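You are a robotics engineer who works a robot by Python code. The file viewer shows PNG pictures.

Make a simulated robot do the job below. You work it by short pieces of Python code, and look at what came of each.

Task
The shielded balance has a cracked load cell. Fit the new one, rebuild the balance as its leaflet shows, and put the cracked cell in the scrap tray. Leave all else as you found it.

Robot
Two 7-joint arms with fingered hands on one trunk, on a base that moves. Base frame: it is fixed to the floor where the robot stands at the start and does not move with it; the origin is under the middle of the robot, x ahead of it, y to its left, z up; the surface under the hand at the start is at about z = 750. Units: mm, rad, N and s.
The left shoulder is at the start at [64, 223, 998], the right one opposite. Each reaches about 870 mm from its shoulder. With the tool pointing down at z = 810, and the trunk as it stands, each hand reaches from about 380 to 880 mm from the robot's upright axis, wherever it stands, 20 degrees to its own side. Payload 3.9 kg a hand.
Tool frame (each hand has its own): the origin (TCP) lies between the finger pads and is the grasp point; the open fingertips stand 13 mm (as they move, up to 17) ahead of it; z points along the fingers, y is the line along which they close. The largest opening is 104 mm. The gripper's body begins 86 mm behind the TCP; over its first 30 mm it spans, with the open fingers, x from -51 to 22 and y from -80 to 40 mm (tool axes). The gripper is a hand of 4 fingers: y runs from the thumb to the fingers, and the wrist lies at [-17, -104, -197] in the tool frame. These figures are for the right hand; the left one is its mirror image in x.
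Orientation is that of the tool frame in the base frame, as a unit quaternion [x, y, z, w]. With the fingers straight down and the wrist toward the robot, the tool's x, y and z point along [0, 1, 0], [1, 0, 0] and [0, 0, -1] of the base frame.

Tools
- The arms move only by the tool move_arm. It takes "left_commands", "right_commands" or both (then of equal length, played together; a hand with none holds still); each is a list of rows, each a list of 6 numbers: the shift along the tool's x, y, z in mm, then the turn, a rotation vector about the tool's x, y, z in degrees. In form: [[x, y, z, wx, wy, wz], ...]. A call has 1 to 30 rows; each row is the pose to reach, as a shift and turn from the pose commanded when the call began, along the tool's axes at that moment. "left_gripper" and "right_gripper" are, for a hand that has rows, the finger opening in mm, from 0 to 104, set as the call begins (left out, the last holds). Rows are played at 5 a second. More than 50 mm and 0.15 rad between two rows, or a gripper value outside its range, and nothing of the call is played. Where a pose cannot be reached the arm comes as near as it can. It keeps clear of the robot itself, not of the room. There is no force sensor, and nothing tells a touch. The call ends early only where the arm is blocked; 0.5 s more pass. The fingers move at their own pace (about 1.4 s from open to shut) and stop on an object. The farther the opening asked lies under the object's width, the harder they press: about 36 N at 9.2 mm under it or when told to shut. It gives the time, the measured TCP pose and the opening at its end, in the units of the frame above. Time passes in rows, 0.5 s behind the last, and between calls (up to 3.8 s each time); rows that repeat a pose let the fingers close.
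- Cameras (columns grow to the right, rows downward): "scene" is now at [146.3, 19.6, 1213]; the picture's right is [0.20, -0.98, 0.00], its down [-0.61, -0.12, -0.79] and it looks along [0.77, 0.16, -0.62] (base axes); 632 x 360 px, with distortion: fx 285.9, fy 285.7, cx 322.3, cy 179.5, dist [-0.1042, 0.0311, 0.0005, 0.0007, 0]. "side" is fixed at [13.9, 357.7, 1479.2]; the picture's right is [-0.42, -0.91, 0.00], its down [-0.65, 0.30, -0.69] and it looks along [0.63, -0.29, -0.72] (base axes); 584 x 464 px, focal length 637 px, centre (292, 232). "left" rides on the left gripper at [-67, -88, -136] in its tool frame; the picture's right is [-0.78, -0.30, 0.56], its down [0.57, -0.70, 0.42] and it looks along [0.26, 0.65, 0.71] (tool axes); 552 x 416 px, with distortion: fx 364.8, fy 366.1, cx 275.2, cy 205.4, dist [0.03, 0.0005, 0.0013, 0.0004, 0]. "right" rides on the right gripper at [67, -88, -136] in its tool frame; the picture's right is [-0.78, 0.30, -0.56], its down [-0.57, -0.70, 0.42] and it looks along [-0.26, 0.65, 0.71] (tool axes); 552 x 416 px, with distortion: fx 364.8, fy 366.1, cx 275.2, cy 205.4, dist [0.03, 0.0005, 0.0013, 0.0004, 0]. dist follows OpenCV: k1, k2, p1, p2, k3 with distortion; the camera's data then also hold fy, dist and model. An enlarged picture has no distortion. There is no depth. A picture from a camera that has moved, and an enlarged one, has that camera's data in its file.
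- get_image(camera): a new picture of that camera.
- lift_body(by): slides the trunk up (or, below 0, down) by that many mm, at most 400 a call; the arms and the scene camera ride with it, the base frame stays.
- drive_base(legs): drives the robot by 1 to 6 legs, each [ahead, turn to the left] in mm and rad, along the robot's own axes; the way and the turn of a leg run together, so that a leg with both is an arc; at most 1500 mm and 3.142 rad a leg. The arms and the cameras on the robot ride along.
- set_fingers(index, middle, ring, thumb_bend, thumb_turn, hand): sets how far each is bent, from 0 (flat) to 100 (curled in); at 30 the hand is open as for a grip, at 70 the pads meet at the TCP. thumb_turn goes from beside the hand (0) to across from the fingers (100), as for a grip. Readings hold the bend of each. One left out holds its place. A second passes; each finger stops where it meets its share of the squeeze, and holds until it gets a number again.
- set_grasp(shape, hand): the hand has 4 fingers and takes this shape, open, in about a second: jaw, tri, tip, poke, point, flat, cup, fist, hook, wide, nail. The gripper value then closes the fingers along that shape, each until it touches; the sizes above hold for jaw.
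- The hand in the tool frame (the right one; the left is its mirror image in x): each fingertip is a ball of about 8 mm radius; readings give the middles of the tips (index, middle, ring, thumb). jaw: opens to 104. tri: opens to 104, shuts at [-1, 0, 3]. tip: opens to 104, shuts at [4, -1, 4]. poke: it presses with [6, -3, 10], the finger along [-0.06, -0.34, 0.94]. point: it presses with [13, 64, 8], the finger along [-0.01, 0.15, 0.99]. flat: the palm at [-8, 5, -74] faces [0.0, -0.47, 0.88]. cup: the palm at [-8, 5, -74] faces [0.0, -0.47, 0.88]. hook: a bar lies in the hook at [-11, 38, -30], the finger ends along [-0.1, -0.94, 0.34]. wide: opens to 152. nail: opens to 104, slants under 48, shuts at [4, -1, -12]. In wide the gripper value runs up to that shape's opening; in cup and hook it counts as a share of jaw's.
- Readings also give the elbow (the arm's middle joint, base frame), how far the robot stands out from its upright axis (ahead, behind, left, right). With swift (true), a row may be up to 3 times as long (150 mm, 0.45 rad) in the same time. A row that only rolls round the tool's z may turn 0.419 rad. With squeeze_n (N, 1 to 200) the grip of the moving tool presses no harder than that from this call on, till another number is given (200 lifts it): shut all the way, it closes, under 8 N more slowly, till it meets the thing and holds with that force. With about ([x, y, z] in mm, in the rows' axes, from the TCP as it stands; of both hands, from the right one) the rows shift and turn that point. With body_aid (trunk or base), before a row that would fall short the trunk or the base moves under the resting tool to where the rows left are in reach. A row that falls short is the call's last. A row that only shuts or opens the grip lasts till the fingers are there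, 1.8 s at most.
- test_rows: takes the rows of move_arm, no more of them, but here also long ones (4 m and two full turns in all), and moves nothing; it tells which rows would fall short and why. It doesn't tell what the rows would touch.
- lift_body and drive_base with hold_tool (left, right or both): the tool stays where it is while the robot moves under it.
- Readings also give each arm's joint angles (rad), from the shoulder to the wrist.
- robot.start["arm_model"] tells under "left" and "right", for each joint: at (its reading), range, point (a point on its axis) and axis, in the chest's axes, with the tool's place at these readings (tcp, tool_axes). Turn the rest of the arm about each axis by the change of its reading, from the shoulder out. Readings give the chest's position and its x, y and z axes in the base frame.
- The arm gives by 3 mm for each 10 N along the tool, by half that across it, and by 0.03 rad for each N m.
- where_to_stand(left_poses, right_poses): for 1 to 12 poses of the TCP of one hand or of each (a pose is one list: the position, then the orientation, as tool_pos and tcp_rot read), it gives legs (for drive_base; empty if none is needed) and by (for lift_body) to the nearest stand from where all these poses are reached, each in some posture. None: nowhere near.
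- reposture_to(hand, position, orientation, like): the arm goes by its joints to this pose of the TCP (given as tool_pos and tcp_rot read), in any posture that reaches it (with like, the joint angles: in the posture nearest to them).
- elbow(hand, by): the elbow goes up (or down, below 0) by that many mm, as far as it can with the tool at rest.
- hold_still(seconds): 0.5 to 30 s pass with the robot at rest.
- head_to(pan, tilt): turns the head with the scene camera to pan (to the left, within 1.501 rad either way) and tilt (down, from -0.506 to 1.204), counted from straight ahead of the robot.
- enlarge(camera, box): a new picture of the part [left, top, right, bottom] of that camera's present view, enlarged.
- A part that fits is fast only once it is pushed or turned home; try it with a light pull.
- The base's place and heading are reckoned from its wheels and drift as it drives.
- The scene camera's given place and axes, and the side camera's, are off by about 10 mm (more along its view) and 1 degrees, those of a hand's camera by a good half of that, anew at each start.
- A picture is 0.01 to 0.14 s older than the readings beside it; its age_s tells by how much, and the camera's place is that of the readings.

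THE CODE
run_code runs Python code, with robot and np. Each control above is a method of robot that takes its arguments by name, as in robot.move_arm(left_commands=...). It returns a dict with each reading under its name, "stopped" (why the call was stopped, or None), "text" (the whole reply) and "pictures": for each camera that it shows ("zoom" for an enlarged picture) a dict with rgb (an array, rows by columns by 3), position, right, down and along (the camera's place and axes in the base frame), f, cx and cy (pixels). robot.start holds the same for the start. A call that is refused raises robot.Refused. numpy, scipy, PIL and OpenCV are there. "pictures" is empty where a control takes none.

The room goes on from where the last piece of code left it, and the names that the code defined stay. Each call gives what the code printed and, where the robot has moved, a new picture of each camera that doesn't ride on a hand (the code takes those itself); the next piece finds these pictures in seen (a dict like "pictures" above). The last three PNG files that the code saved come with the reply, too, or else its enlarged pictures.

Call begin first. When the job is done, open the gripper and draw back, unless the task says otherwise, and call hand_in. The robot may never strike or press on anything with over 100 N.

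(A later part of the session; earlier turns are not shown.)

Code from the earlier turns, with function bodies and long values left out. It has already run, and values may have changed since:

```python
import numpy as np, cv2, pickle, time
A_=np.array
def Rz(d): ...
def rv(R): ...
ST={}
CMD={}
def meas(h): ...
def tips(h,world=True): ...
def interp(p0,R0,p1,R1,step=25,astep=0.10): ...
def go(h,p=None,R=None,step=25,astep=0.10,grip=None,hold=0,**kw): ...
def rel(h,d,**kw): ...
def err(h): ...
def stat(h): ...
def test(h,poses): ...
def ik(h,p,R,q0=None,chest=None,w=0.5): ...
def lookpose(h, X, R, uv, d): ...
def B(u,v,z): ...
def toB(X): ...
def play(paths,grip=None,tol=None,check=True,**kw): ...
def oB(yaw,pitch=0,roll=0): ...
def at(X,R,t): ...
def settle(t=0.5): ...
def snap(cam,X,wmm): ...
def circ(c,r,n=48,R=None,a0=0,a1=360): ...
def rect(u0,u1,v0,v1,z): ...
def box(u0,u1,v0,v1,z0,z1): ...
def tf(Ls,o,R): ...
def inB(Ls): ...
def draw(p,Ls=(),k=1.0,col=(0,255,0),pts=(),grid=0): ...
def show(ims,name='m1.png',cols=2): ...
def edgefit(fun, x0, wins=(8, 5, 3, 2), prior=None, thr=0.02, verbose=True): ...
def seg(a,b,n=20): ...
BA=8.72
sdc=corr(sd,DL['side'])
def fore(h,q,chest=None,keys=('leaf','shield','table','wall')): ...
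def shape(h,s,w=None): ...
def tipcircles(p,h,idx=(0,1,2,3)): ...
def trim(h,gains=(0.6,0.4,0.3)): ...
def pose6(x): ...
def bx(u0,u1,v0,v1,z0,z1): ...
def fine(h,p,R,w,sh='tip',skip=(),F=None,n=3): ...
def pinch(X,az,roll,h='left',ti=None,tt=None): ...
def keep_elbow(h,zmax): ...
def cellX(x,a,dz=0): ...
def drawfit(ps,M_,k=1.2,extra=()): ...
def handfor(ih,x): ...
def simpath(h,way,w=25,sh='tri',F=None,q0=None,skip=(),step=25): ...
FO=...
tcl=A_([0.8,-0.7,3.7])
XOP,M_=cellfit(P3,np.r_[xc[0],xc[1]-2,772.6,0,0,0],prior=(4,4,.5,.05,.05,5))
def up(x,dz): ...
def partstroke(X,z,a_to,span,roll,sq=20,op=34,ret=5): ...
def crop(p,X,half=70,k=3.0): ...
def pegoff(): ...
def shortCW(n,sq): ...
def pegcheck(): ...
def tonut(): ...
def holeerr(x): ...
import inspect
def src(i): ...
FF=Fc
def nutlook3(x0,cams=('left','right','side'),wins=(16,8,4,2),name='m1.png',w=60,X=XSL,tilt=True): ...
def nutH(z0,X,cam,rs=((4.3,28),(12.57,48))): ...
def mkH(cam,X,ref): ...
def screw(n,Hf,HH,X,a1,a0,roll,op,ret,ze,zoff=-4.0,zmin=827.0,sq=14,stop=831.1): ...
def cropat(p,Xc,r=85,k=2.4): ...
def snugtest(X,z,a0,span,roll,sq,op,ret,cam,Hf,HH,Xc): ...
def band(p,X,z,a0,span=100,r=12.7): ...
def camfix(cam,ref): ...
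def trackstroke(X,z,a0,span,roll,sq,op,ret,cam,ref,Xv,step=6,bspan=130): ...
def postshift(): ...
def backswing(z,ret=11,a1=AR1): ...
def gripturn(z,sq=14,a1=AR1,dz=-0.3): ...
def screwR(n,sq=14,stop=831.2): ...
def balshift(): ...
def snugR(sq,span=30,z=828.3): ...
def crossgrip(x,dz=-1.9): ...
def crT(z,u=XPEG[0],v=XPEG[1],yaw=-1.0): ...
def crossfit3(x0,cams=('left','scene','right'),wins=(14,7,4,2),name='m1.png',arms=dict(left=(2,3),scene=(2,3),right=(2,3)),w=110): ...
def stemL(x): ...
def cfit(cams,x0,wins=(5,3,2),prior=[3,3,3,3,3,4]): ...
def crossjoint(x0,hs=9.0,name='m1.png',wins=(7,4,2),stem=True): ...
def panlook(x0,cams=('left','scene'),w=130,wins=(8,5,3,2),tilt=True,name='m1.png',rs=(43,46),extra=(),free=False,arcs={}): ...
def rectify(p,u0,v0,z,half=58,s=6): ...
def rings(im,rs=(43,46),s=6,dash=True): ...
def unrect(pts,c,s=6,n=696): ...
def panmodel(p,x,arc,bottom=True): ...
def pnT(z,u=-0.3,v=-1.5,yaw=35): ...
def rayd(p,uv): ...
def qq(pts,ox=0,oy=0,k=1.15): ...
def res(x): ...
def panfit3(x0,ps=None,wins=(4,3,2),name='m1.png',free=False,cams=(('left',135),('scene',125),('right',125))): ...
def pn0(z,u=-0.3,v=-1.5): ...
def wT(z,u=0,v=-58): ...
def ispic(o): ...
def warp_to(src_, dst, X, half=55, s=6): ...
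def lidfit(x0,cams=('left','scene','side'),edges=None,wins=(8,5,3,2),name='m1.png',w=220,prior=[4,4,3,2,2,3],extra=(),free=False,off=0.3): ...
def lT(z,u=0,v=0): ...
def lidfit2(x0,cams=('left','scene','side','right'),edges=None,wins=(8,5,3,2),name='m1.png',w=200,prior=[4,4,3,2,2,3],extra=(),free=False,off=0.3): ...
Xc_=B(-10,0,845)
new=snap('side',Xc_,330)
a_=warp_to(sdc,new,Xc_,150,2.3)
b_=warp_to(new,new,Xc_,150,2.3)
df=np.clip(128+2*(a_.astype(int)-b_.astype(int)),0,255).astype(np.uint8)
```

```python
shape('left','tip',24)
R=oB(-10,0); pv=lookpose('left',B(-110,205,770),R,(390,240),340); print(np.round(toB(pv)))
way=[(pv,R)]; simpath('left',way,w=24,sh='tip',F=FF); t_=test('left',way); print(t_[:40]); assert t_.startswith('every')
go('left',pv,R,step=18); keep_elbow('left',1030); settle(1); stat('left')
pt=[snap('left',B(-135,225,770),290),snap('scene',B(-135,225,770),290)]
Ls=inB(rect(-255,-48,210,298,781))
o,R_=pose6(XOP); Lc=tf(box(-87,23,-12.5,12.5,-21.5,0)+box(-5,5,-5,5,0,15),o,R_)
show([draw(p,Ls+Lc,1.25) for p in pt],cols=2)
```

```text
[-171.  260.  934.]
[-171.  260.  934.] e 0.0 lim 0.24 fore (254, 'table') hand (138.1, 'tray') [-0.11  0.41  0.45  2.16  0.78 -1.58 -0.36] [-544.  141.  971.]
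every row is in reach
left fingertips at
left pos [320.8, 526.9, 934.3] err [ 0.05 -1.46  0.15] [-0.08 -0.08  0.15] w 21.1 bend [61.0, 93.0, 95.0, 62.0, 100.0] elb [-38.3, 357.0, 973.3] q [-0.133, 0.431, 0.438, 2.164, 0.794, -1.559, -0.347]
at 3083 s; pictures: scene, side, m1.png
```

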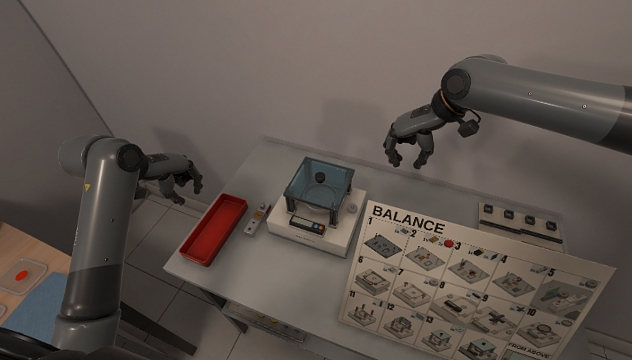

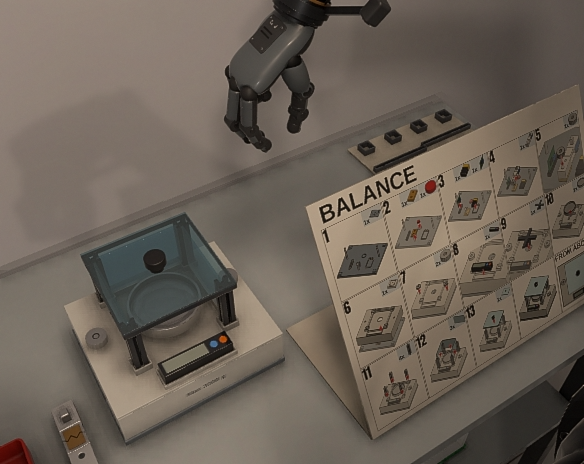

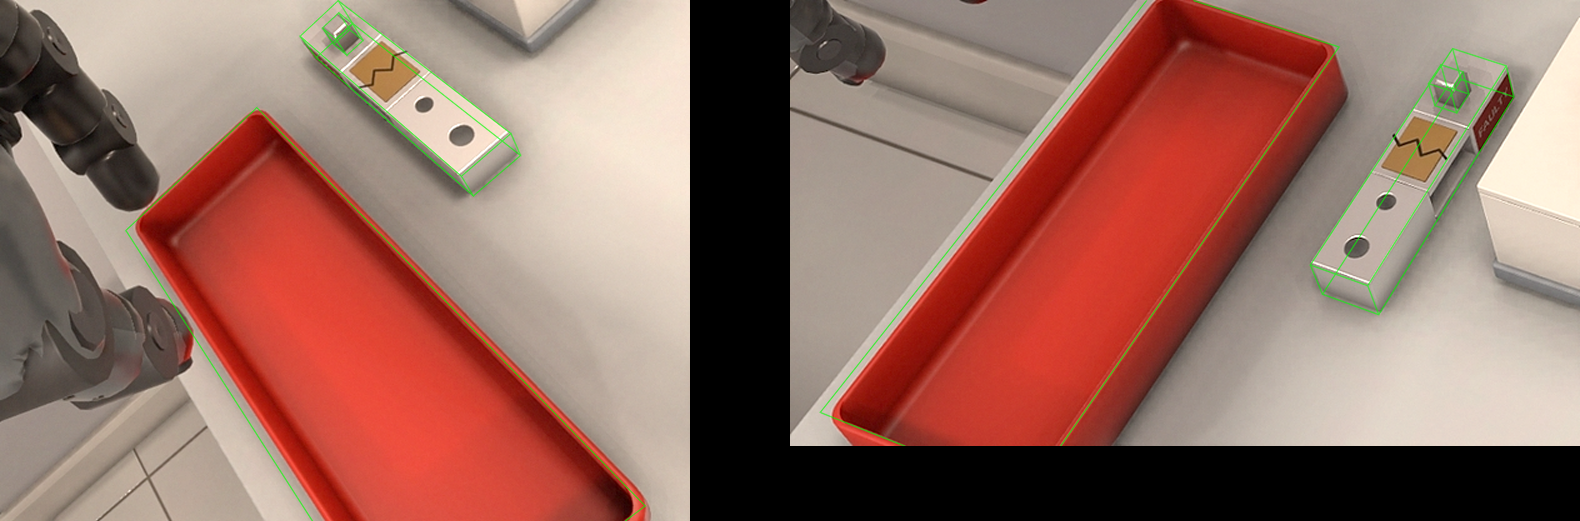

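```python
go('left',grip=8,hold=3,squeeze_n=200); settle(); f_=A_(ST['left_fingertips']); print(ST['left_width'],f_)
ti8,tt8=f_[0],f_[3]
go('left',grip=26,hold=3); settle(); print(ST['left_width'],ST['left_fingertips'])
def pegpose(x,roll=-4,dz=10.3): return pinch(cellX(x,0,dz),x[5],roll,ti=ti8,tt=tt8)
for ro in(0,-4,-10):
    pG,RG=pegpose(XOP,ro); q_,e=ik('left',pG,RG,A_(ST['left_joint angles'])); cam_=toB(pG+RG@[-67,-88,-136])
    print(ro,fine('left',pG,RG,26,'tip',F=FF,skip=('oldcell',),n=3),round(e,1),np.round(q_,2),fore('left',q_),np.round(cam_))
pG,RG=pegpose(XOP,-6)
way=[(pG+Rz(BA)@[-10,35,120],RG),(pG+[0,0,60],RG),(pG+[0,0,18],RG)]
simpath('left',way+[(pG,RG)],w=26,sh='tip',F=FF,skip=('oldcell',),step=8); t_=test('left',way); print(t_[:40]); assert t_.startswith('every')
go('left',*way[0],step=18); go('left',*way[1],step=12); go('left',*way[2],step=8); trim('left',(0.6,0.3)); stat('left'); print(np.round([toB(t) for t in tips('left')[[0,3]]],1))
pt=[snap('left',cellX(XOP,-15,5),110),snap('scene',cellX(XOP,-15,5),110)]
o,R_=pose6(XOP); Lc=tf(rect(-87,23,-12.5,12.5,0)+rect(-5,5,-5,5,14),o,R_)
show([draw(p,Lc+tipcircles(p,'left',(0,3)),1.2) for p in pt],cols=2)
```

```text
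6.3 [[ -7.1  10.2   4.3]
 [ 10.6  -4.4 -45.9]
 [ 29.   -6.  -54.3]
 [ -0.3 -13.1   3.2]]
24.5 [[-9.8, 20.1, 4.4], [10.6, -4.4, -45.9], [29.0, -6.0, -54.3], [-0.2, -20.9, 3.1]]
0 [(27.3, 'lidS'), (28.6, 'cover'), (30.4, 'tray')] 0.0 [ 0.02  0.03  0.07  1.73 -0.03 -1.06  0.12] (76, 'shield') [-123.   73.  920.]
-4 [(27.1, 'tray'), (31.0, 'lidS'), (31.5, 'cover')] 0.0 [ 0.03  0.04  0.11  1.72  0.06 -1.08  0.1 ] (84, 'shield') [-123.   83.  926.]
-10 [(22.0, 'tray'), (35.3, 'cover'), (39.4, 'lidS')] 0.0 [ 0.05  0.07  0.15  1.72  0.19 -1.12  0.09] (96, 'shield') [-123.   98.  933.]
[-60. 197. 907.] e 0.0 lim 0.36 fore (183, 'shield') hand (110.4, 'lidS') [ 0.09  0.25  0.16  1.97  0.27 -1.41  0.19] [-474.   95.  958.]
[-50. 162. 847.] e 0.0 lim 0.55 fore (117, 'shield') hand (47.2, 'cover') [ 0.04  0.17  0.06  1.87  0.16 -1.25  0.22] [-486.   70.  950.]
[-50. 162. 805.] e 0.0 lim 0.56 fore (95, 'shield') hand (34.8, 'cover') [ 0.02  0.16  0.05  1.77  0.15 -1.13  0.2 ] [-493.   65.  948.]
[-50. 162. 787.] e 0.0 lim 0.55 fore (89, 'shield') hand (25.4, 'tray') [ 0.01  0.15  0.04  1.73  0.15 -1.08  0.2 ] [-494.   63.  948.]
every row is in reach
left fingertips at
left pos [456.3, 449.4, 803.3] err [ 1.23 -1.01 -1.29] [ 0.21 -0.21  0.19] w 24.5 bend [60.0, 93.0, 95.0, 61.0, 100.0] elb [28.6, 296.5, 949.2] q [0.007, 0.208, 0.007, 1.775, 0.164, -1.11, 0.255]
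[[-27.1 156.8 800.4]
 [-69.2 154.7 799.8]]
at 3094 s; pictures: scene, side, m1.png
```

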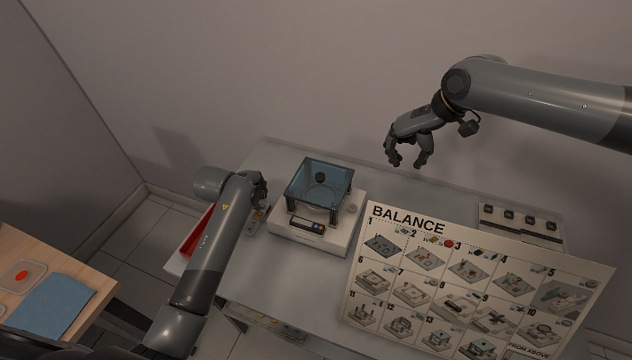

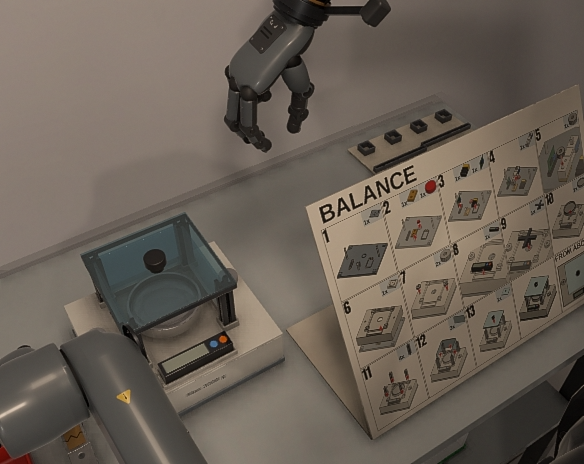

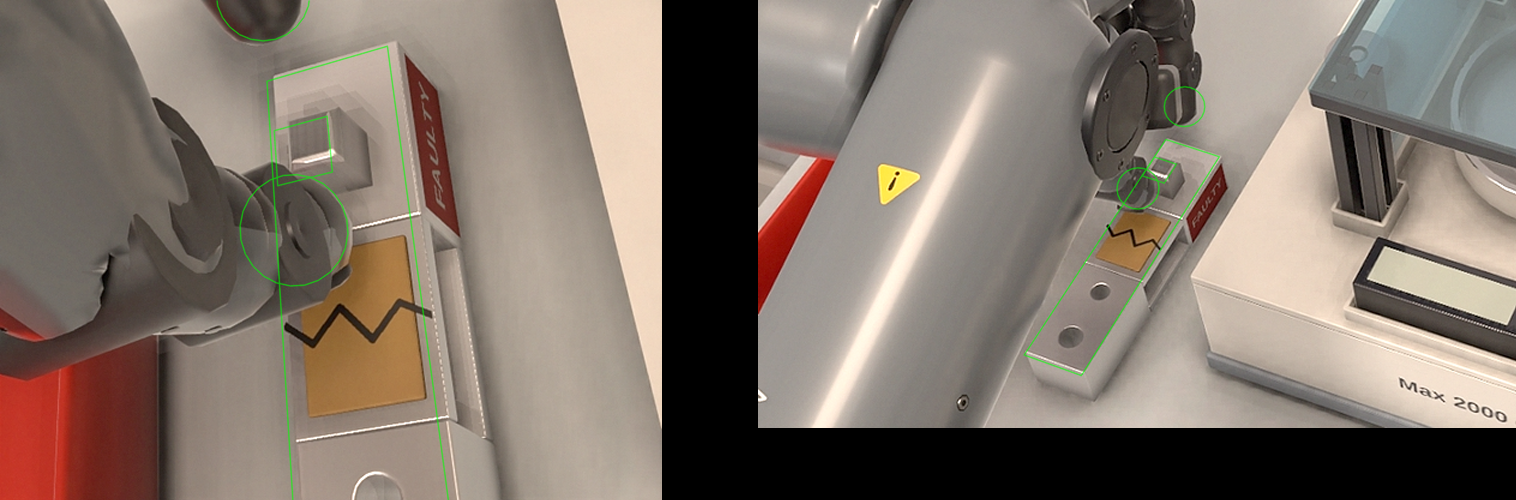

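```python
def topfit(ps,x0,wins=(12,6,3,2),prior=[3,3,.3,.05,.05,2]):
    def m(x):
        o,R=pose6(x); L=[seg((23,-11,0),(23,11,0),10),seg((-10,12.5,0),(21,12.5,0),10),seg((-85,12.5,0),(-46,12.5,0),12),seg((-85,-12.5,0),(-46,-12.5,0),12),seg((-10,-12.5,0),(21,-12.5,0),10),seg((-87,-11,0),(-87,11,0),10),circ(A_([-52.7,0,0.]),3.3,16),circ(A_([-74.7,0,0.]),4.5,16)]
        return [(p,l@R.T+o) for p in ps for l in L]
    x=edgefit(m,A_(x0,float),wins=wins,prior=prior); print('cell',np.round(x,2)); return x,m(x)
pt=[snap('left',cellX(XOP,-32,0),150),snap('scene',cellX(XOP,-32,0),130)]
xo,M_=topfit(pt,XOP+[1.2,-1.5,0,0,0,0]); ims=drawfit(pt,M_,1.1)
assert np.hypot(*(xo[:2]-XOP[:2]))<3.5
pG,RG=pegpose(np.r_[xo[:2],772.9,0,0,xo[5]],-6)
go('left',pG+[0,0,7],RG,step=4); trim('left',(0.5,)); go('left',pG,RG,step=2.5); settle(); stat('left'); print(np.round([toB(t) for t in tips('left')[[0,3]]],1))
go('left',grip=0,hold=4,squeeze_n=14); settle(); print(ST['left_width'],np.round([toB(t) for t in tips('left')[[0,3]]],1))
go('left',grip=0,hold=2,squeeze_n=26); settle(); print(ST['left_width'],np.round([toB(t) for t in tips('left')[[0,3]]],1))
o,R=pose6(np.r_[xo[:2],772.9,0,0,xo[5]]); pm,Rm=meas('left'); IHo=(Rm.T@(o-pm),Rm.T@R)
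pt=[snap('left',cellX(xo,-20,0),110),snap('scene',cellX(xo,-32,0),130)]
show(ims+[draw(p,[],1.1) for p in pt],cols=2)
```

```text
fit n 144 of 208 med px 0.6
cell [-50.66 154.87 774.12   0.02  -0.26  -2.13]
left pos [455.1, 446.7, 786.4] err [-0.54 -0.78 -0.13] [0.1  0.08 0.04] w 24.5 bend [60.0, 93.0, 95.0, 61.0, 100.0] elb [26.8, 300.5, 949.1] q [0.0, 0.211, -0.003, 1.735, 0.187, -1.063, 0.223]
[[-28.9 153.6 783.4]
 [-71.  152.8 783.1]]
4.2 [[-41.2 153.5 782.6]
 [-61.3 159.  783.4]]
3.3 [[-41.1 153.4 782.4]
 [-59.1 159.8 783.5]]
at 3102 s; pictures: scene, side, m1.png
```

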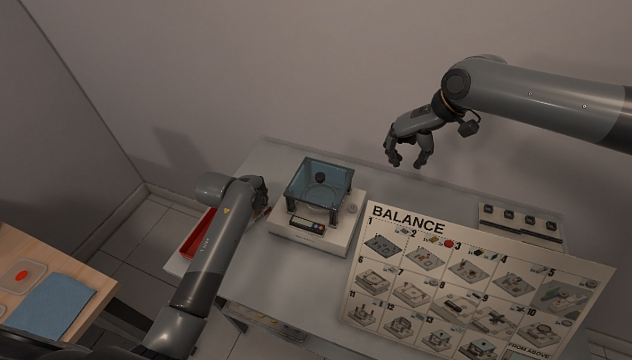

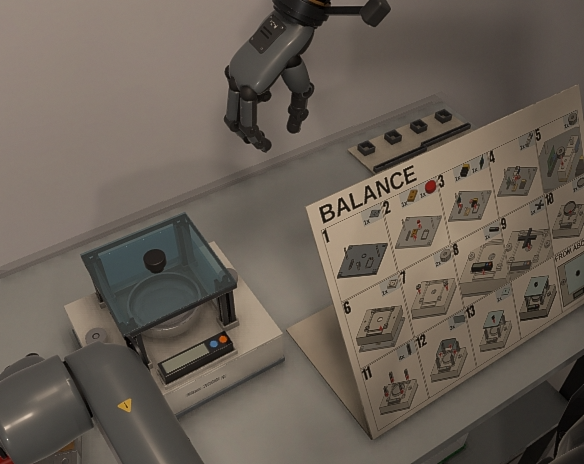

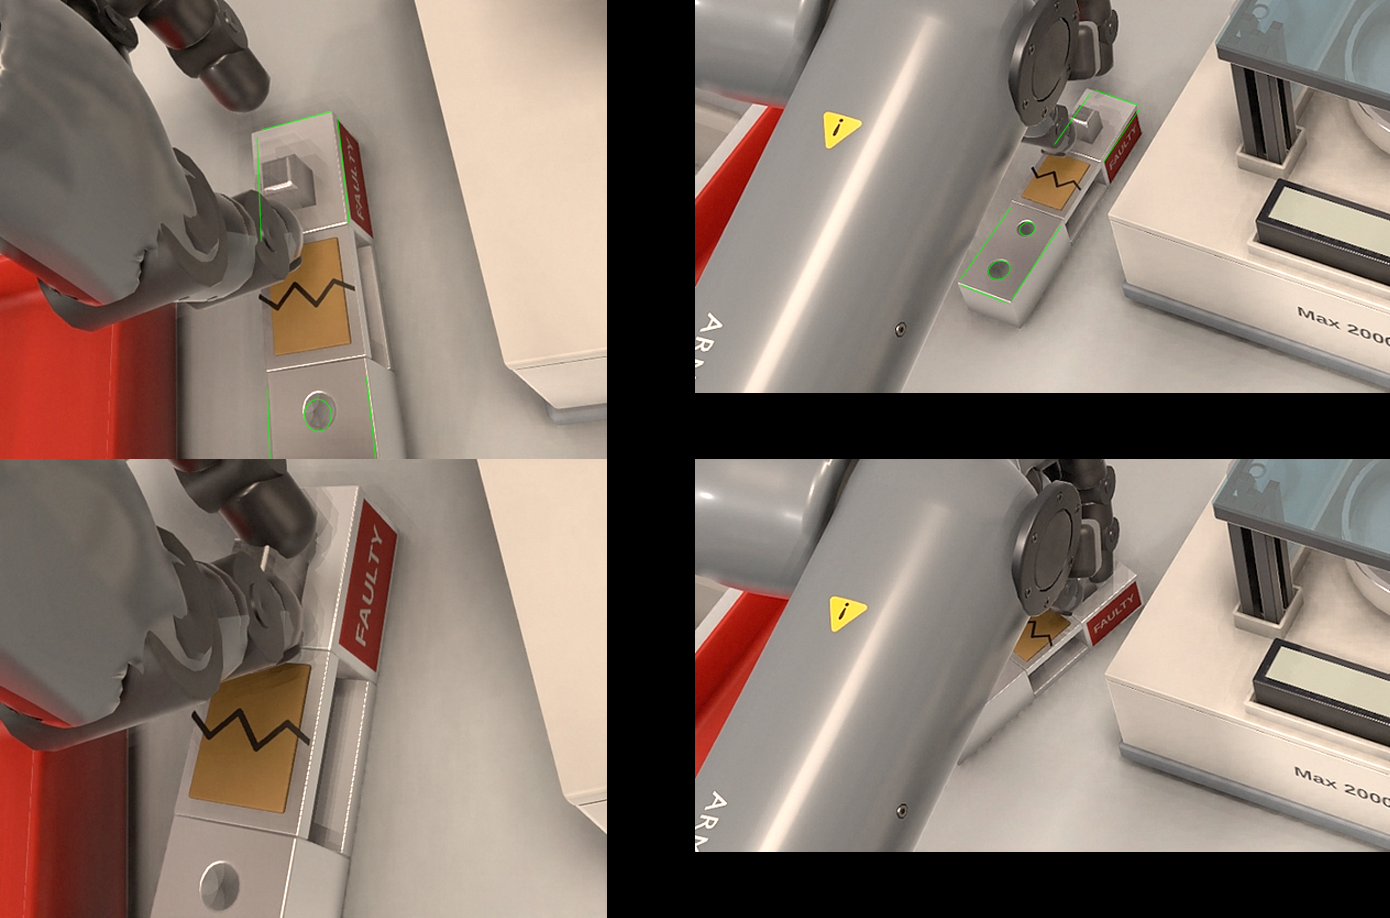

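```python
def rawshow():
    a=snap('left',cellX(xo,-35,-5),190); b=snap('side',cellX(xo,-35,-5),150); return a,b
xo2=np.r_[-50.3,156.5,772.9,0,0,-20]
def topfit(ps,x0,wins=(16,8,4,2),prior=[3,3,2,4,4,4]):
    def m(x):
        o,R=pose6(x); out=[]
        for p in ps:
            c=R.T@(p['position']-o)
            L=[seg((-85,12.5,0),(-46,12.5,0),12),seg((-85,-12.5,0),(-46,-12.5,0),12),seg((-10,-12.5,0),(21,-12.5,0),10),seg((-87,-11,0),(-87,11,0),10),circ(A_([-52.7,0,0.]),3.6,16),circ(A_([-74.7,0,0.]),4.7,16),seg((-43.3,-11,0),(-43.3,11,0),10)]
            if c[1]<-14: L+=[seg((-85,-12.5,-21.3),(21,-12.5,-21.3),24)]
            out+=[(p,l@R.T+o) for l in L]
        return out
    x=edgefit(m,A_(x0,float),wins=wins,prior=prior); print('cell',np.round(x,2)); return x,m(x)
a,b=rawshow(); o,R_=pose6(xo2); Lc=tf(rect(-87,23,-12.5,12.5,0),o,R_)
ims=[draw(a,Lc,1.1),draw(b,Lc,1.1)]
rel('left',[0,0,6],step=1.5); settle(1); stat('left'); print(np.round([toB(t) for t in tips('left')[[0,3]]],1))
a,b=rawshow(); o,R_=pose6(up(xo2,6)); Lc=tf(rect(-87,23,-12.5,12.5,0),o,R_)
show(ims+[draw(a,Lc,1.1),draw(b,Lc,1.1)],cols=2)
```

```text
left pos [455.5, 448.3, 790.5] err [-0.14  0.82 -2.03] [0.1  0.08 0.04] w 2.9 bend [70.0, 100.0, 100.0, 68.0, 100.0] elb [23.5, 296.5, 950.6] q [0.003, 0.213, -0.002, 1.747, 0.188, -1.077, 0.225]
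[[-40.6 154.8 787. ]
 [-60.6 158.5 789.2]]
at 3104 s; pictures: scene, side, m1.png
```

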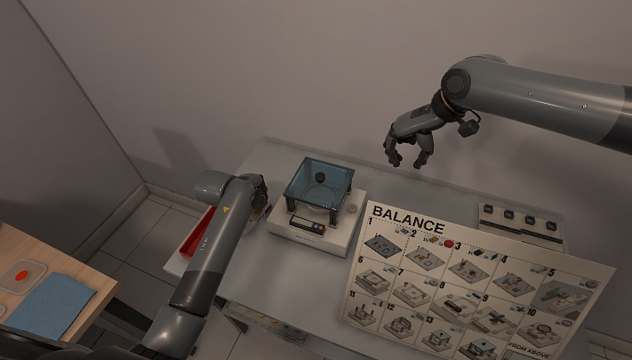

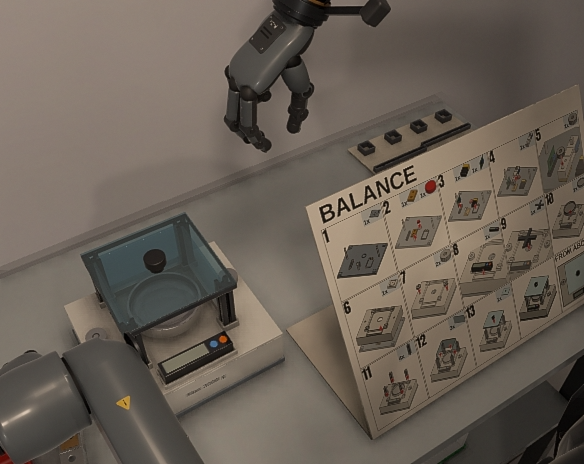

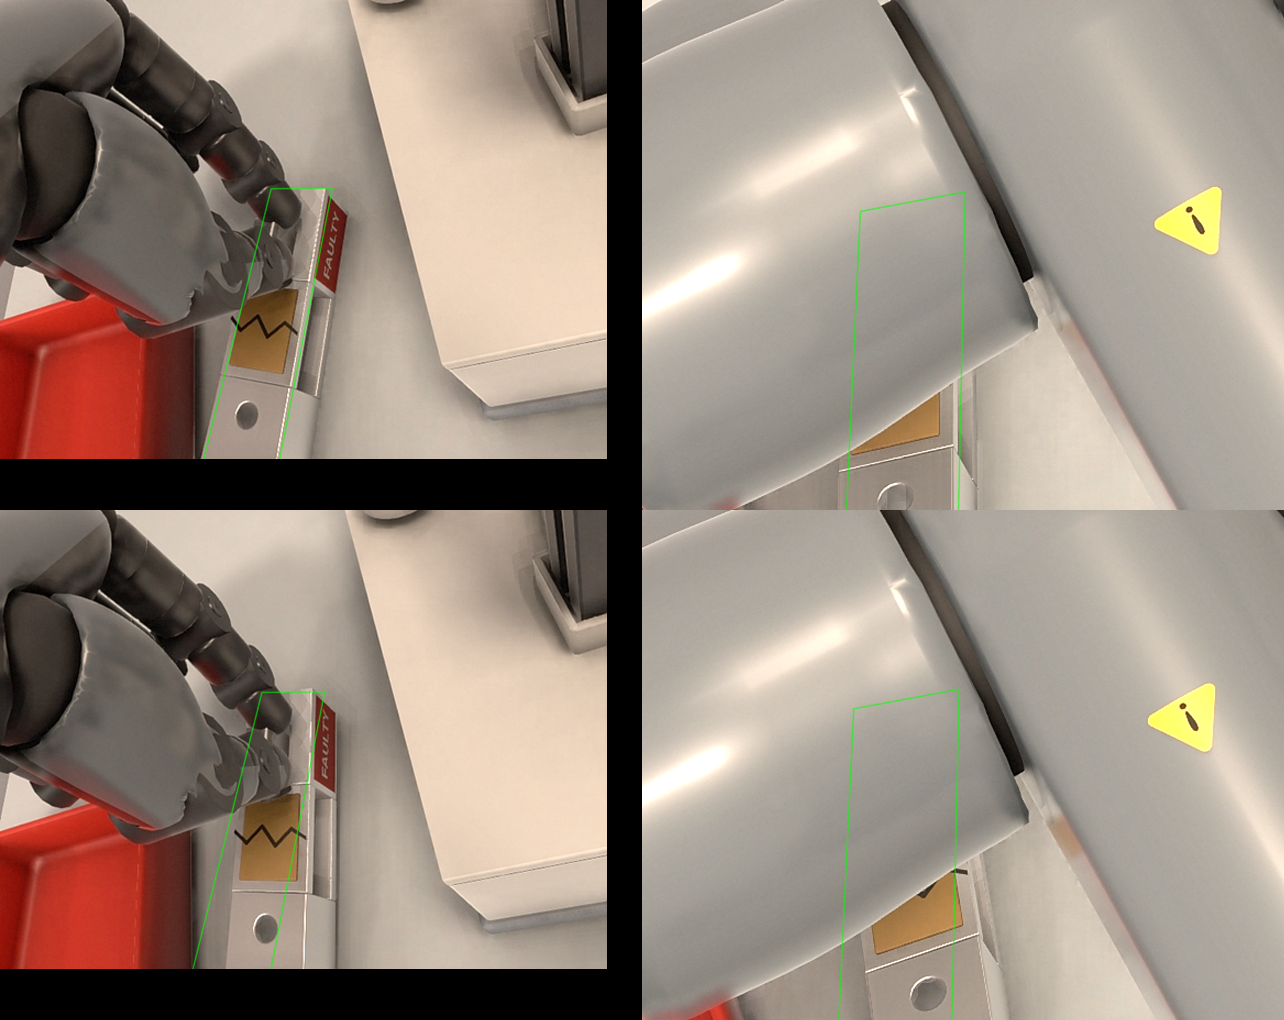

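```python
def cellnow(x0,name='m1.png',cams=('left',),wins=(20,10,5,2)):
    ps=[snap(c,cellX(x0,-42,-8),175) for c in cams]
    def m(x):
        o,R=pose6(x); out=[]
        for p in ps:
            L=[seg((-85,12.5,0),(-46,12.5,0),12),seg((-85,-12.5,0),(-46,-12.5,0),12),seg((-10,-12.5,0),(21,-12.5,0),10),seg((-87,-11,0),(-87,11,0),10),circ(A_([-52.7,0,0.]),3.6,16),circ(A_([-74.7,0,0.]),4.7,16),seg((-43.3,-11,0),(-43.3,11,0),10),seg((-10,-12.5,-21.3),(21,-12.5,-21.3),10),seg((-85,-12.5,-21.3),(-46,-12.5,-21.3),12),seg((23,-12.5,-2),(23,-12.5,-19),8)]
            out+=[(p,l@R.T+o) for l in L]
        return out
    x=edgefit(m,A_(x0,float),wins=wins,prior=[3,3,3,5,5,5]); o,R=pose6(x); print('cell',np.round(x,2),'tips in cell',np.round((tips('left')[[0,3]]-o)@R,1).tolist(),'low corners',np.round([(o+R@[a,b,-21.3])[2] for a in(-87,23) for b in(-12.5,12.5)],1))
    M_=m(x); show([draw(p,[l for q,l in M_ if q is p],1.3) for p in ps]+[draw(snap('left',cellX(x,-3,8),55),[],1.3)],name,cols=2); return x
xo2=cellnow(np.r_[-50.6,156.7,777.5,0,0,-9.5],name='m0.png')
for k in range(3):
    settle(2); print(ST['left_width'],np.round(A_(ST['left_fingertips'])[[0,3]],1).tolist())
xo2=cellnow(xo2,wins=(10,5,2))
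```

```text
fit n 81 of 126 med px 0.28
cell [-50.18 157.62 778.2   -0.66  -0.37 -10.09] tips in cell [[10.0, -1.2, 8.7], [-10.3, -1.0, 11.1]] low corners [756.4 756.1 757.2 756.9]
2.9 [[-7.0, 8.1, 4.4], [1.2, -10.3, 1.0]]
2.2 [[-7.0, 8.1, 4.4], [-1.1, -9.9, 3.8]]
2.0 [[-7.0, 8.1, 4.4], [-0.5, -9.7, 2.6]]
fit n 51 of 126 med px 0.92
cell [-49.99 158.04 775.24   0.69   4.   -11.1 ] tips in cell [[9.0, -1.3, 12.4], [-10.0, -2.9, 11.9]] low corners [760.1 760.2 752.3 752.4]
at 3110 s; pictures: scene, side, m0.png, m1.png
```

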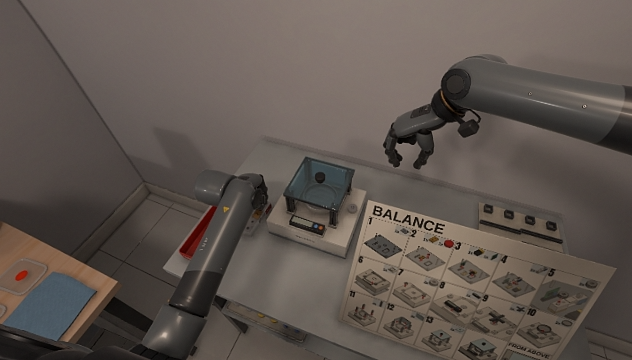

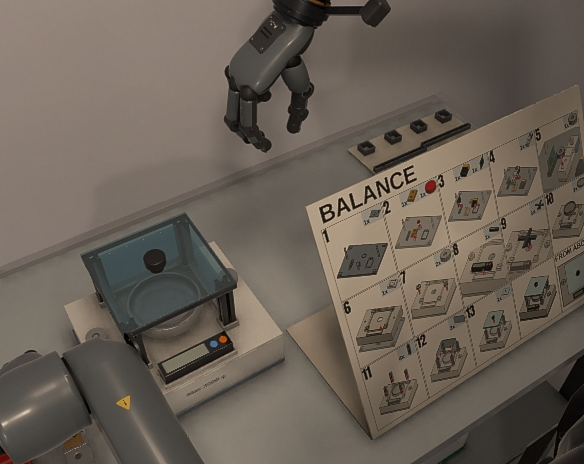

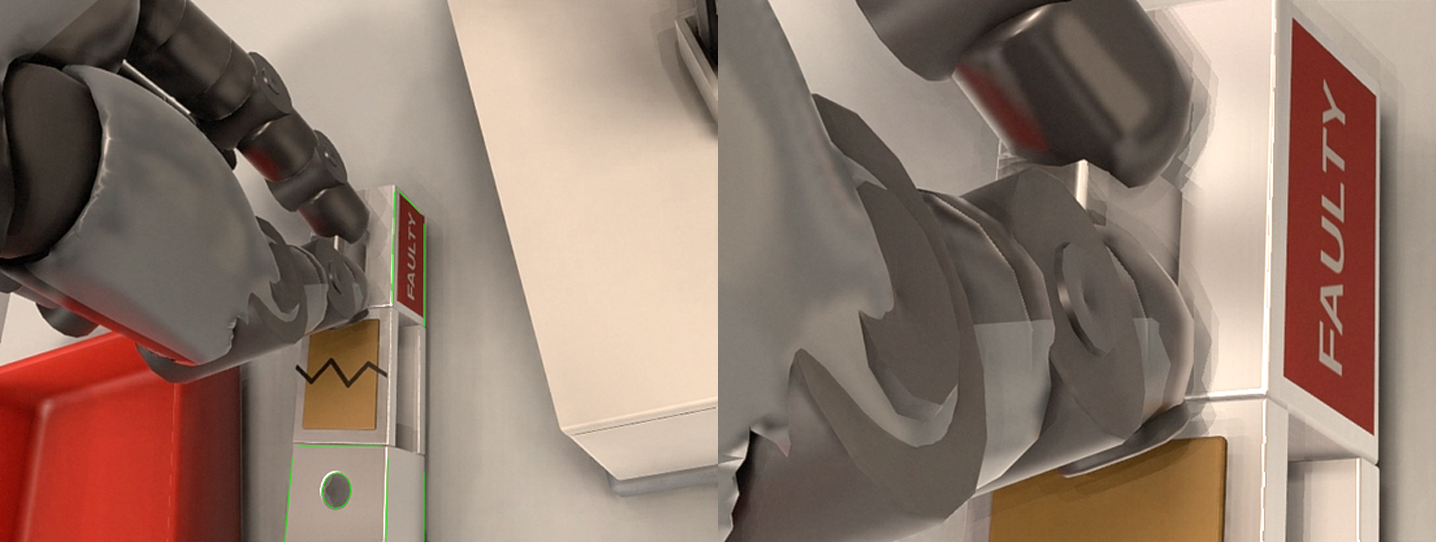

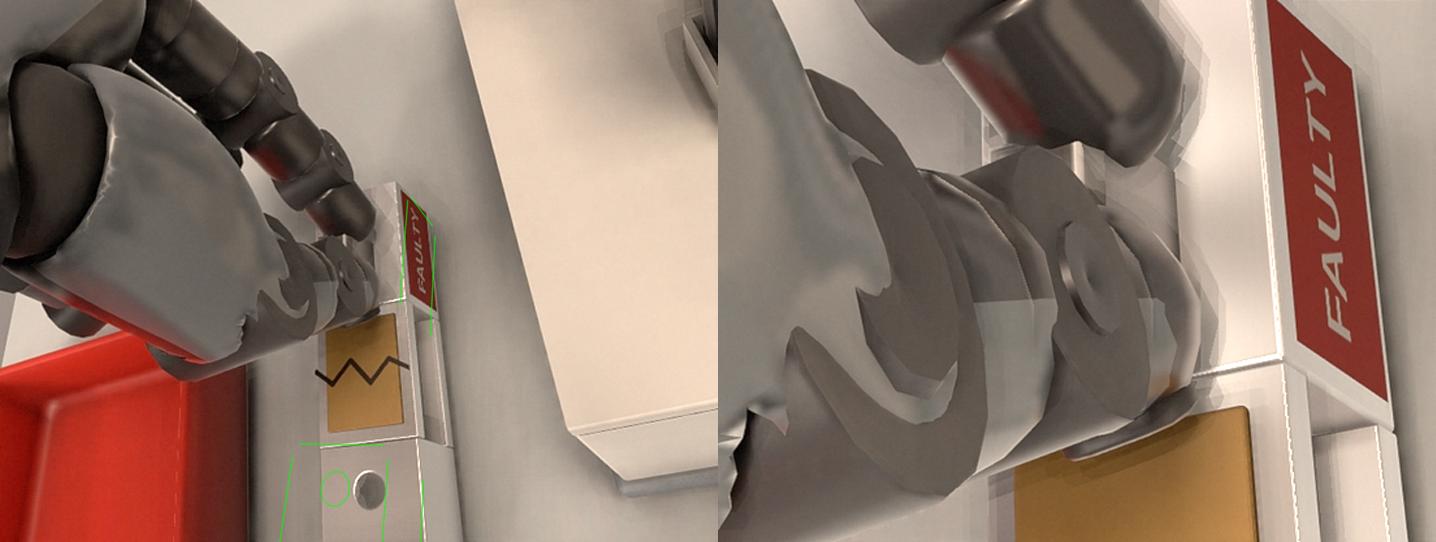

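```python
go('left',grip=0,hold=1,squeeze_n=16)
for k in range(6):
    settle(1); print(ST['left_width'],np.round(A_(ST['left_fingertips'])[[0,3]],1).tolist())
f_=tips('left'); d=Rz(BA).T@(f_[0]-f_[3]); yaw0=np.degrees(np.arctan2(d[1],d[0])); print(yaw0)
xo2=cellnow(np.r_[-50.2,157.4,778,0,0,yaw0],name='m1.png')
```

```text
3.1 [[-7.0, 8.1, 4.4], [0.4, -11.0, 2.5]]
3.1 [[-7.0, 8.1, 4.4], [0.4, -11.0, 2.5]]
1.6 [[-7.7, 9.0, 4.1], [0.5, -10.6, 2.8]]
1.6 [[-7.7, 9.0, 4.1], [0.5, -10.6, 2.8]]
1.8 [[-7.7, 9.0, 4.1], [0.7, -10.1, 2.7]]
1.8 [[-7.7, 9.0, 4.1], [0.7, -10.1, 2.7]]
-9.637489814541379
fit n 81 of 126 med px 0.49
cell [-50.25 157.19 776.45  -0.27   1.64  -7.25] tips in cell [[10.6, -1.5, 11.2], [-10.2, -0.6, 10.9]] low corners [757.7 757.5 754.6 754.4]
at 3117 s; pictures: scene, side, m1.png
```

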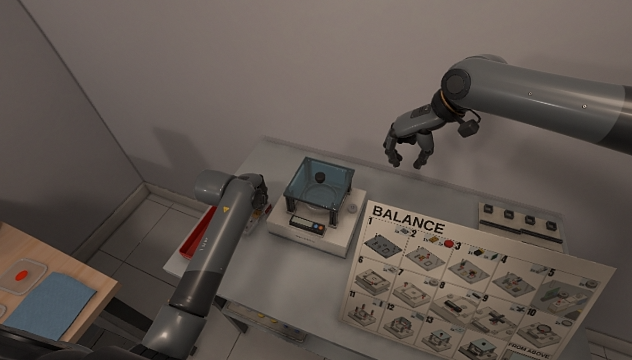

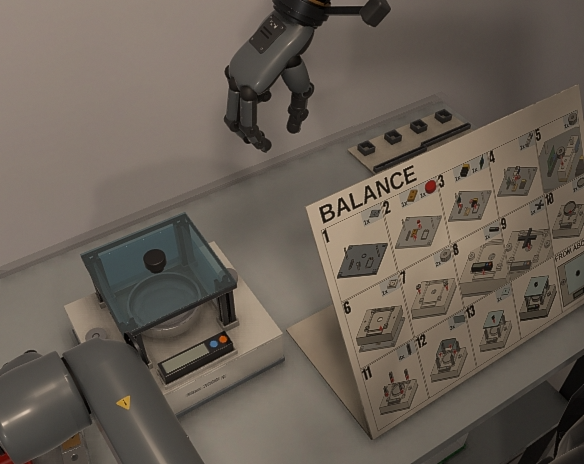

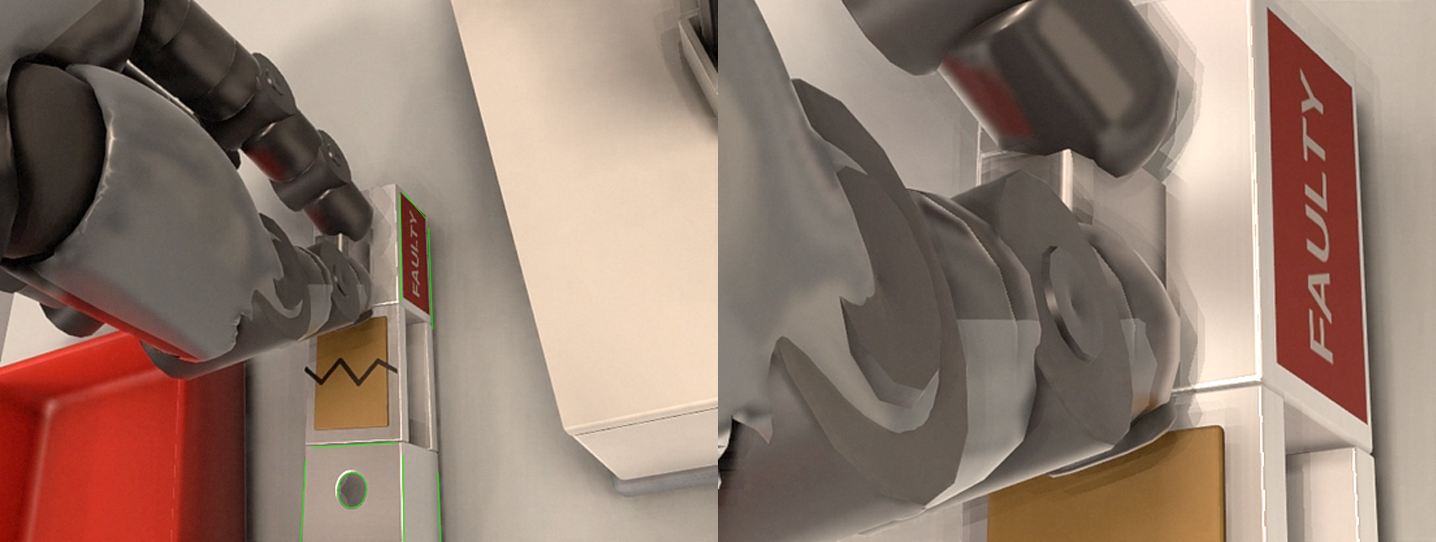

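```python
rel('left',[0,0,-6],step=1.5); settle(); go('left',grip=20,hold=2); settle()
xo2=cellnow(np.r_[xo2[:2],772.9,0,0,xo2[5]],name='m0.png')
ti8,tt8=A_([-7.6,10.0,4.2]),A_([0.5,-11.5,2.7])
pG,RG=pegpose(np.r_[xo2[:2],772.9,0,0,xo2[5]],-6,9.6)
print(np.round(toB(pG)-toB(CMD['left'][0]),1),np.round(np.degrees(rv(RG@CMD['left'][1].T)),1))
go('left',pG,RG,step=1.5,astep=0.03); trim('left',(0.4,)); print(err('left'),np.round([toB(t) for t in tips('left')[[0,3]]],1))
go('left',grip=0,hold=3,squeeze_n=16); settle(); print(ST['left_width'],np.round([toB(t) for t in tips('left')[[0,3]]],1))
rel('left',[0,0,7],step=1.8); settle()
f_=tips('left'); d=Rz(BA).T@(f_[0]-f_[3]); yaw0=np.degrees(np.arctan2(d[1],d[0])); c_=toB((f_[0]+f_[3])/2); print(yaw0,c_)
xo2=cellnow(np.r_[c_[0],c_[1]+0.5,c_[2]-10,0,0,yaw0+1],name='m1.png')
```

```text
fit n 75 of 126 med px 0.46
cell [-49.57 157.41 772.54   4.15   2.77  -8.29] tips in cell [[18.3, 1.9, 12.2], [-18.8, -3.5, 10.2]] low corners [755.1 756.8 749.2 750.9]
[ 0.5  2.2 -1. ] [-0.2 -0.7 -1.7]
(array([0.77, 0.45, 0.49]), array([ 0.07,  0.04, -0.05])) [[-30.5 157.1 783.5]
 [-66.9 157.2 782.5]]
4.1 [[-40.4 155.6 782.4]
 [-59.1 159.4 783.5]]
-10.574502027113965 [-50.07 158.1  789.38]
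fit n 74 of 126 med px 0.38
cell [-50.87 158.4  779.9   -0.02  -0.89 -10.99] tips in cell [[11.2, -0.1, 9.3], [-9.2, -0.2, 9.6]] low corners [757.2 757.3 758.9 759. ]
at 3127 s; pictures: scene, side, m0.png, m1.png
```

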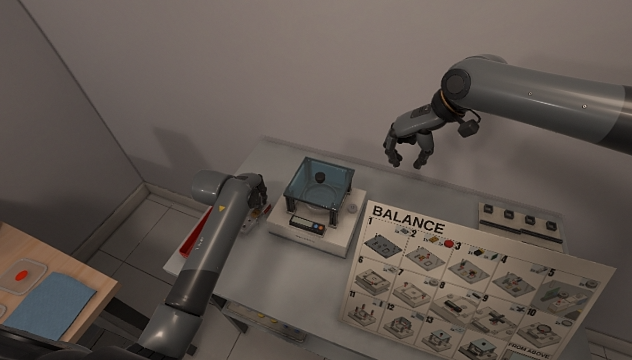

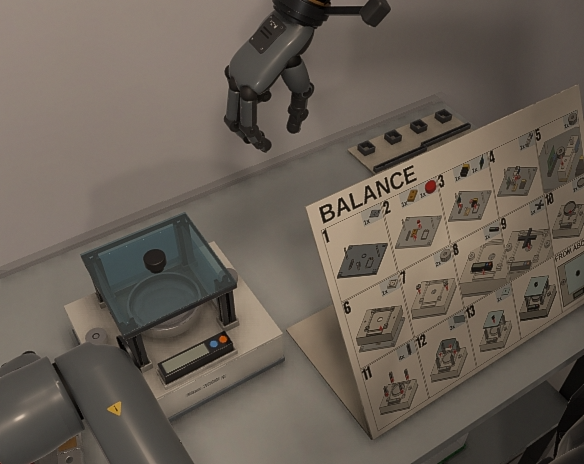

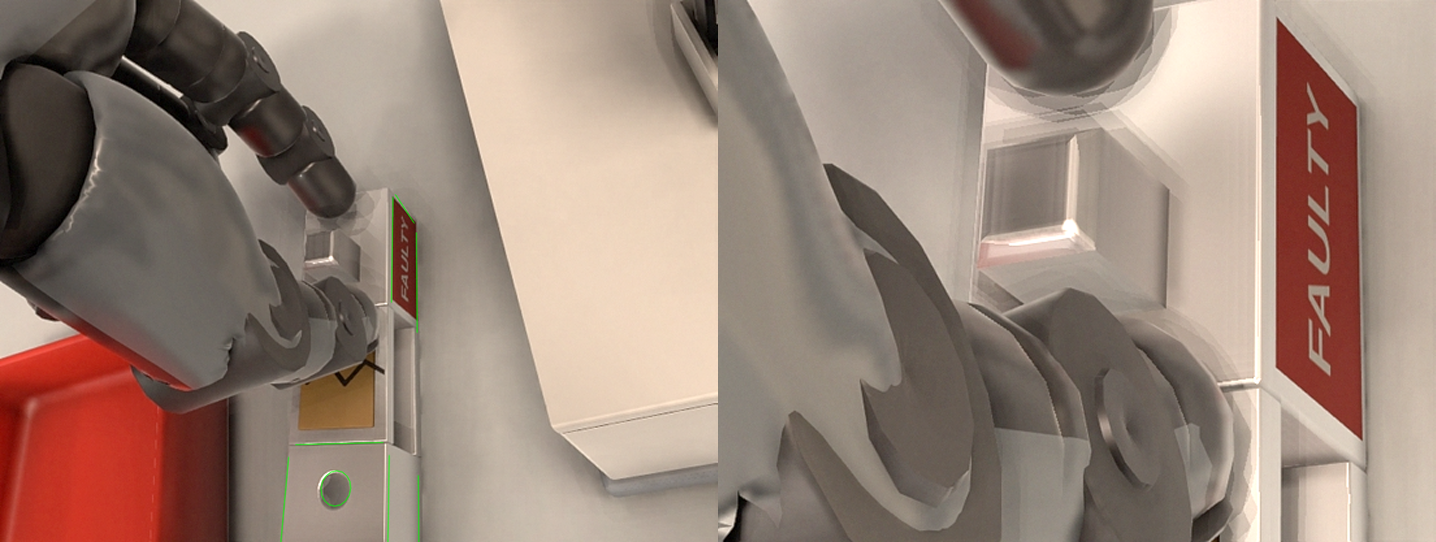

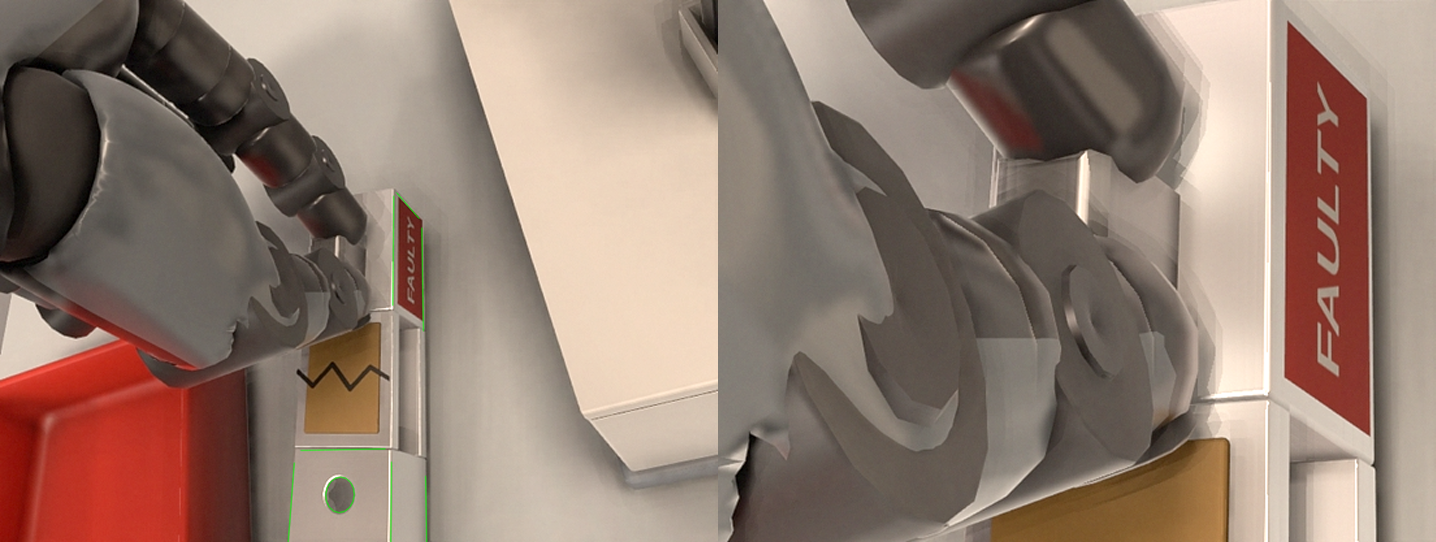

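```python
o,R=pose6(np.r_[xo2[:3],0,0,xo2[5]]); pm,Rm=meas('left'); IHo=(Rm.T@(o-pm),Rm.T@R)
def oT(z,u=-119,v=251.5,yaw=0): return A_([u,v,z,0,0,yaw],float)
way=[handfor(IHo,oT(817,-53,160,-10)),handfor(IHo,oT(817)),handfor(IHo,oT(800)),handfor(IHo,oT(784))]
Ft={k:v for k,v in FF.items() if k not in('tray','oldcell')}; Ft.update(wR=bx(-255,-48,208,213,751,782),wL=bx(-255,-48,290,295,751,782),wF=bx(-256,-251,208,295,751,782),wB=bx(-53,-47,208,295,751,782))
simpath('left',way+[handfor(IHo,oT(774))],w=22,sh='tip',F=Ft,step=8); t_=test('left',way); print(t_[:40]); assert t_.startswith('every')
play({'left':interp(*CMD['left'],*way[0],6,0.05)+interp(*way[0],*way[1],11,0.04)+interp(*way[1],*way[2],5,0.04)}); stat('left')
def cellguess():
    f_=tips('left'); d=Rz(BA).T@(f_[0]-f_[3]); c_=toB((f_[0]+f_[3])/2); return np.r_[c_[0],c_[1]+0.3,c_[2]-9.6,0,0,np.degrees(np.arctan2(d[1],d[0]))]
assert ST['left_width']>0.5
xo2=cellnow(cellguess(),name='m0.png')
tail=toB(cellX(xo2,-87)); print('tail',tail)
if abs(tail[1]-251.5)<18 and abs(xo2[4])<6:
    go('left',*way[3],step=4); settle(); stat('left'); xo2=cellnow(cellguess())
```

```text
[-52. 164. 829.] e 0.0 lim 0.64 fore (97, 'shield') hand (36.3, 'cover') [ 0.01  0.25  0.03  1.84  0.24 -1.17  0.22] [-498.   88.  953.]
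[-119.  256.  829.] e 0.0 lim 0.59 fore (117, 'shield') hand (34.0, 'wR') [-0.13  0.29  0.21  1.92  0.31 -1.16  0.21] [-544.  100.  956.]
[-119.  256.  812.] e 0.0 lim 0.61 fore (168, 'table') hand (34.7, 'wR') [-0.14  0.28  0.2   1.88  0.3  -1.11  0.2 ] [-545.   97.  956.]
[-119.  256.  796.] e 0.0 lim 0.65 fore (152, 'table') hand (28.4, 'wR') [-0.14  0.27  0.19  1.84  0.29 -1.07  0.19] [-546.   94.  955.]
[-119.  256.  786.] e 0.0 lim 0.66 fore (142, 'table') hand (21.5, 'wL') [-0.14  0.26  0.19  1.82  0.29 -1.04  0.19] [-546.   92.  954.]
every row is in reach
left fingertips at
left pos [373.5, 531.7, 811.0] err [-0.07 -0.63 -1.  ] [-0.09  0.19  0.02] w 3.4 bend [70.0, 100.0, 100.0, 68.0, 100.0] elb [-24.9, 312.2, 958.0] q [-0.14, 0.278, 0.194, 1.88, 0.295, -1.11, 0.208]
fit n 77 of 126 med px 0.35
cell [-117.43  254.87  791.37   11.09   -6.8     1.78] tips in cell [[11.2, -1.1, 16.4], [-9.0, -0.4, 18.7]] low corners [757.7 762.5 771.  775.8]
tail [-204.39  252.17  791.37]
at 3131 s; pictures: scene, side, m0.png
```

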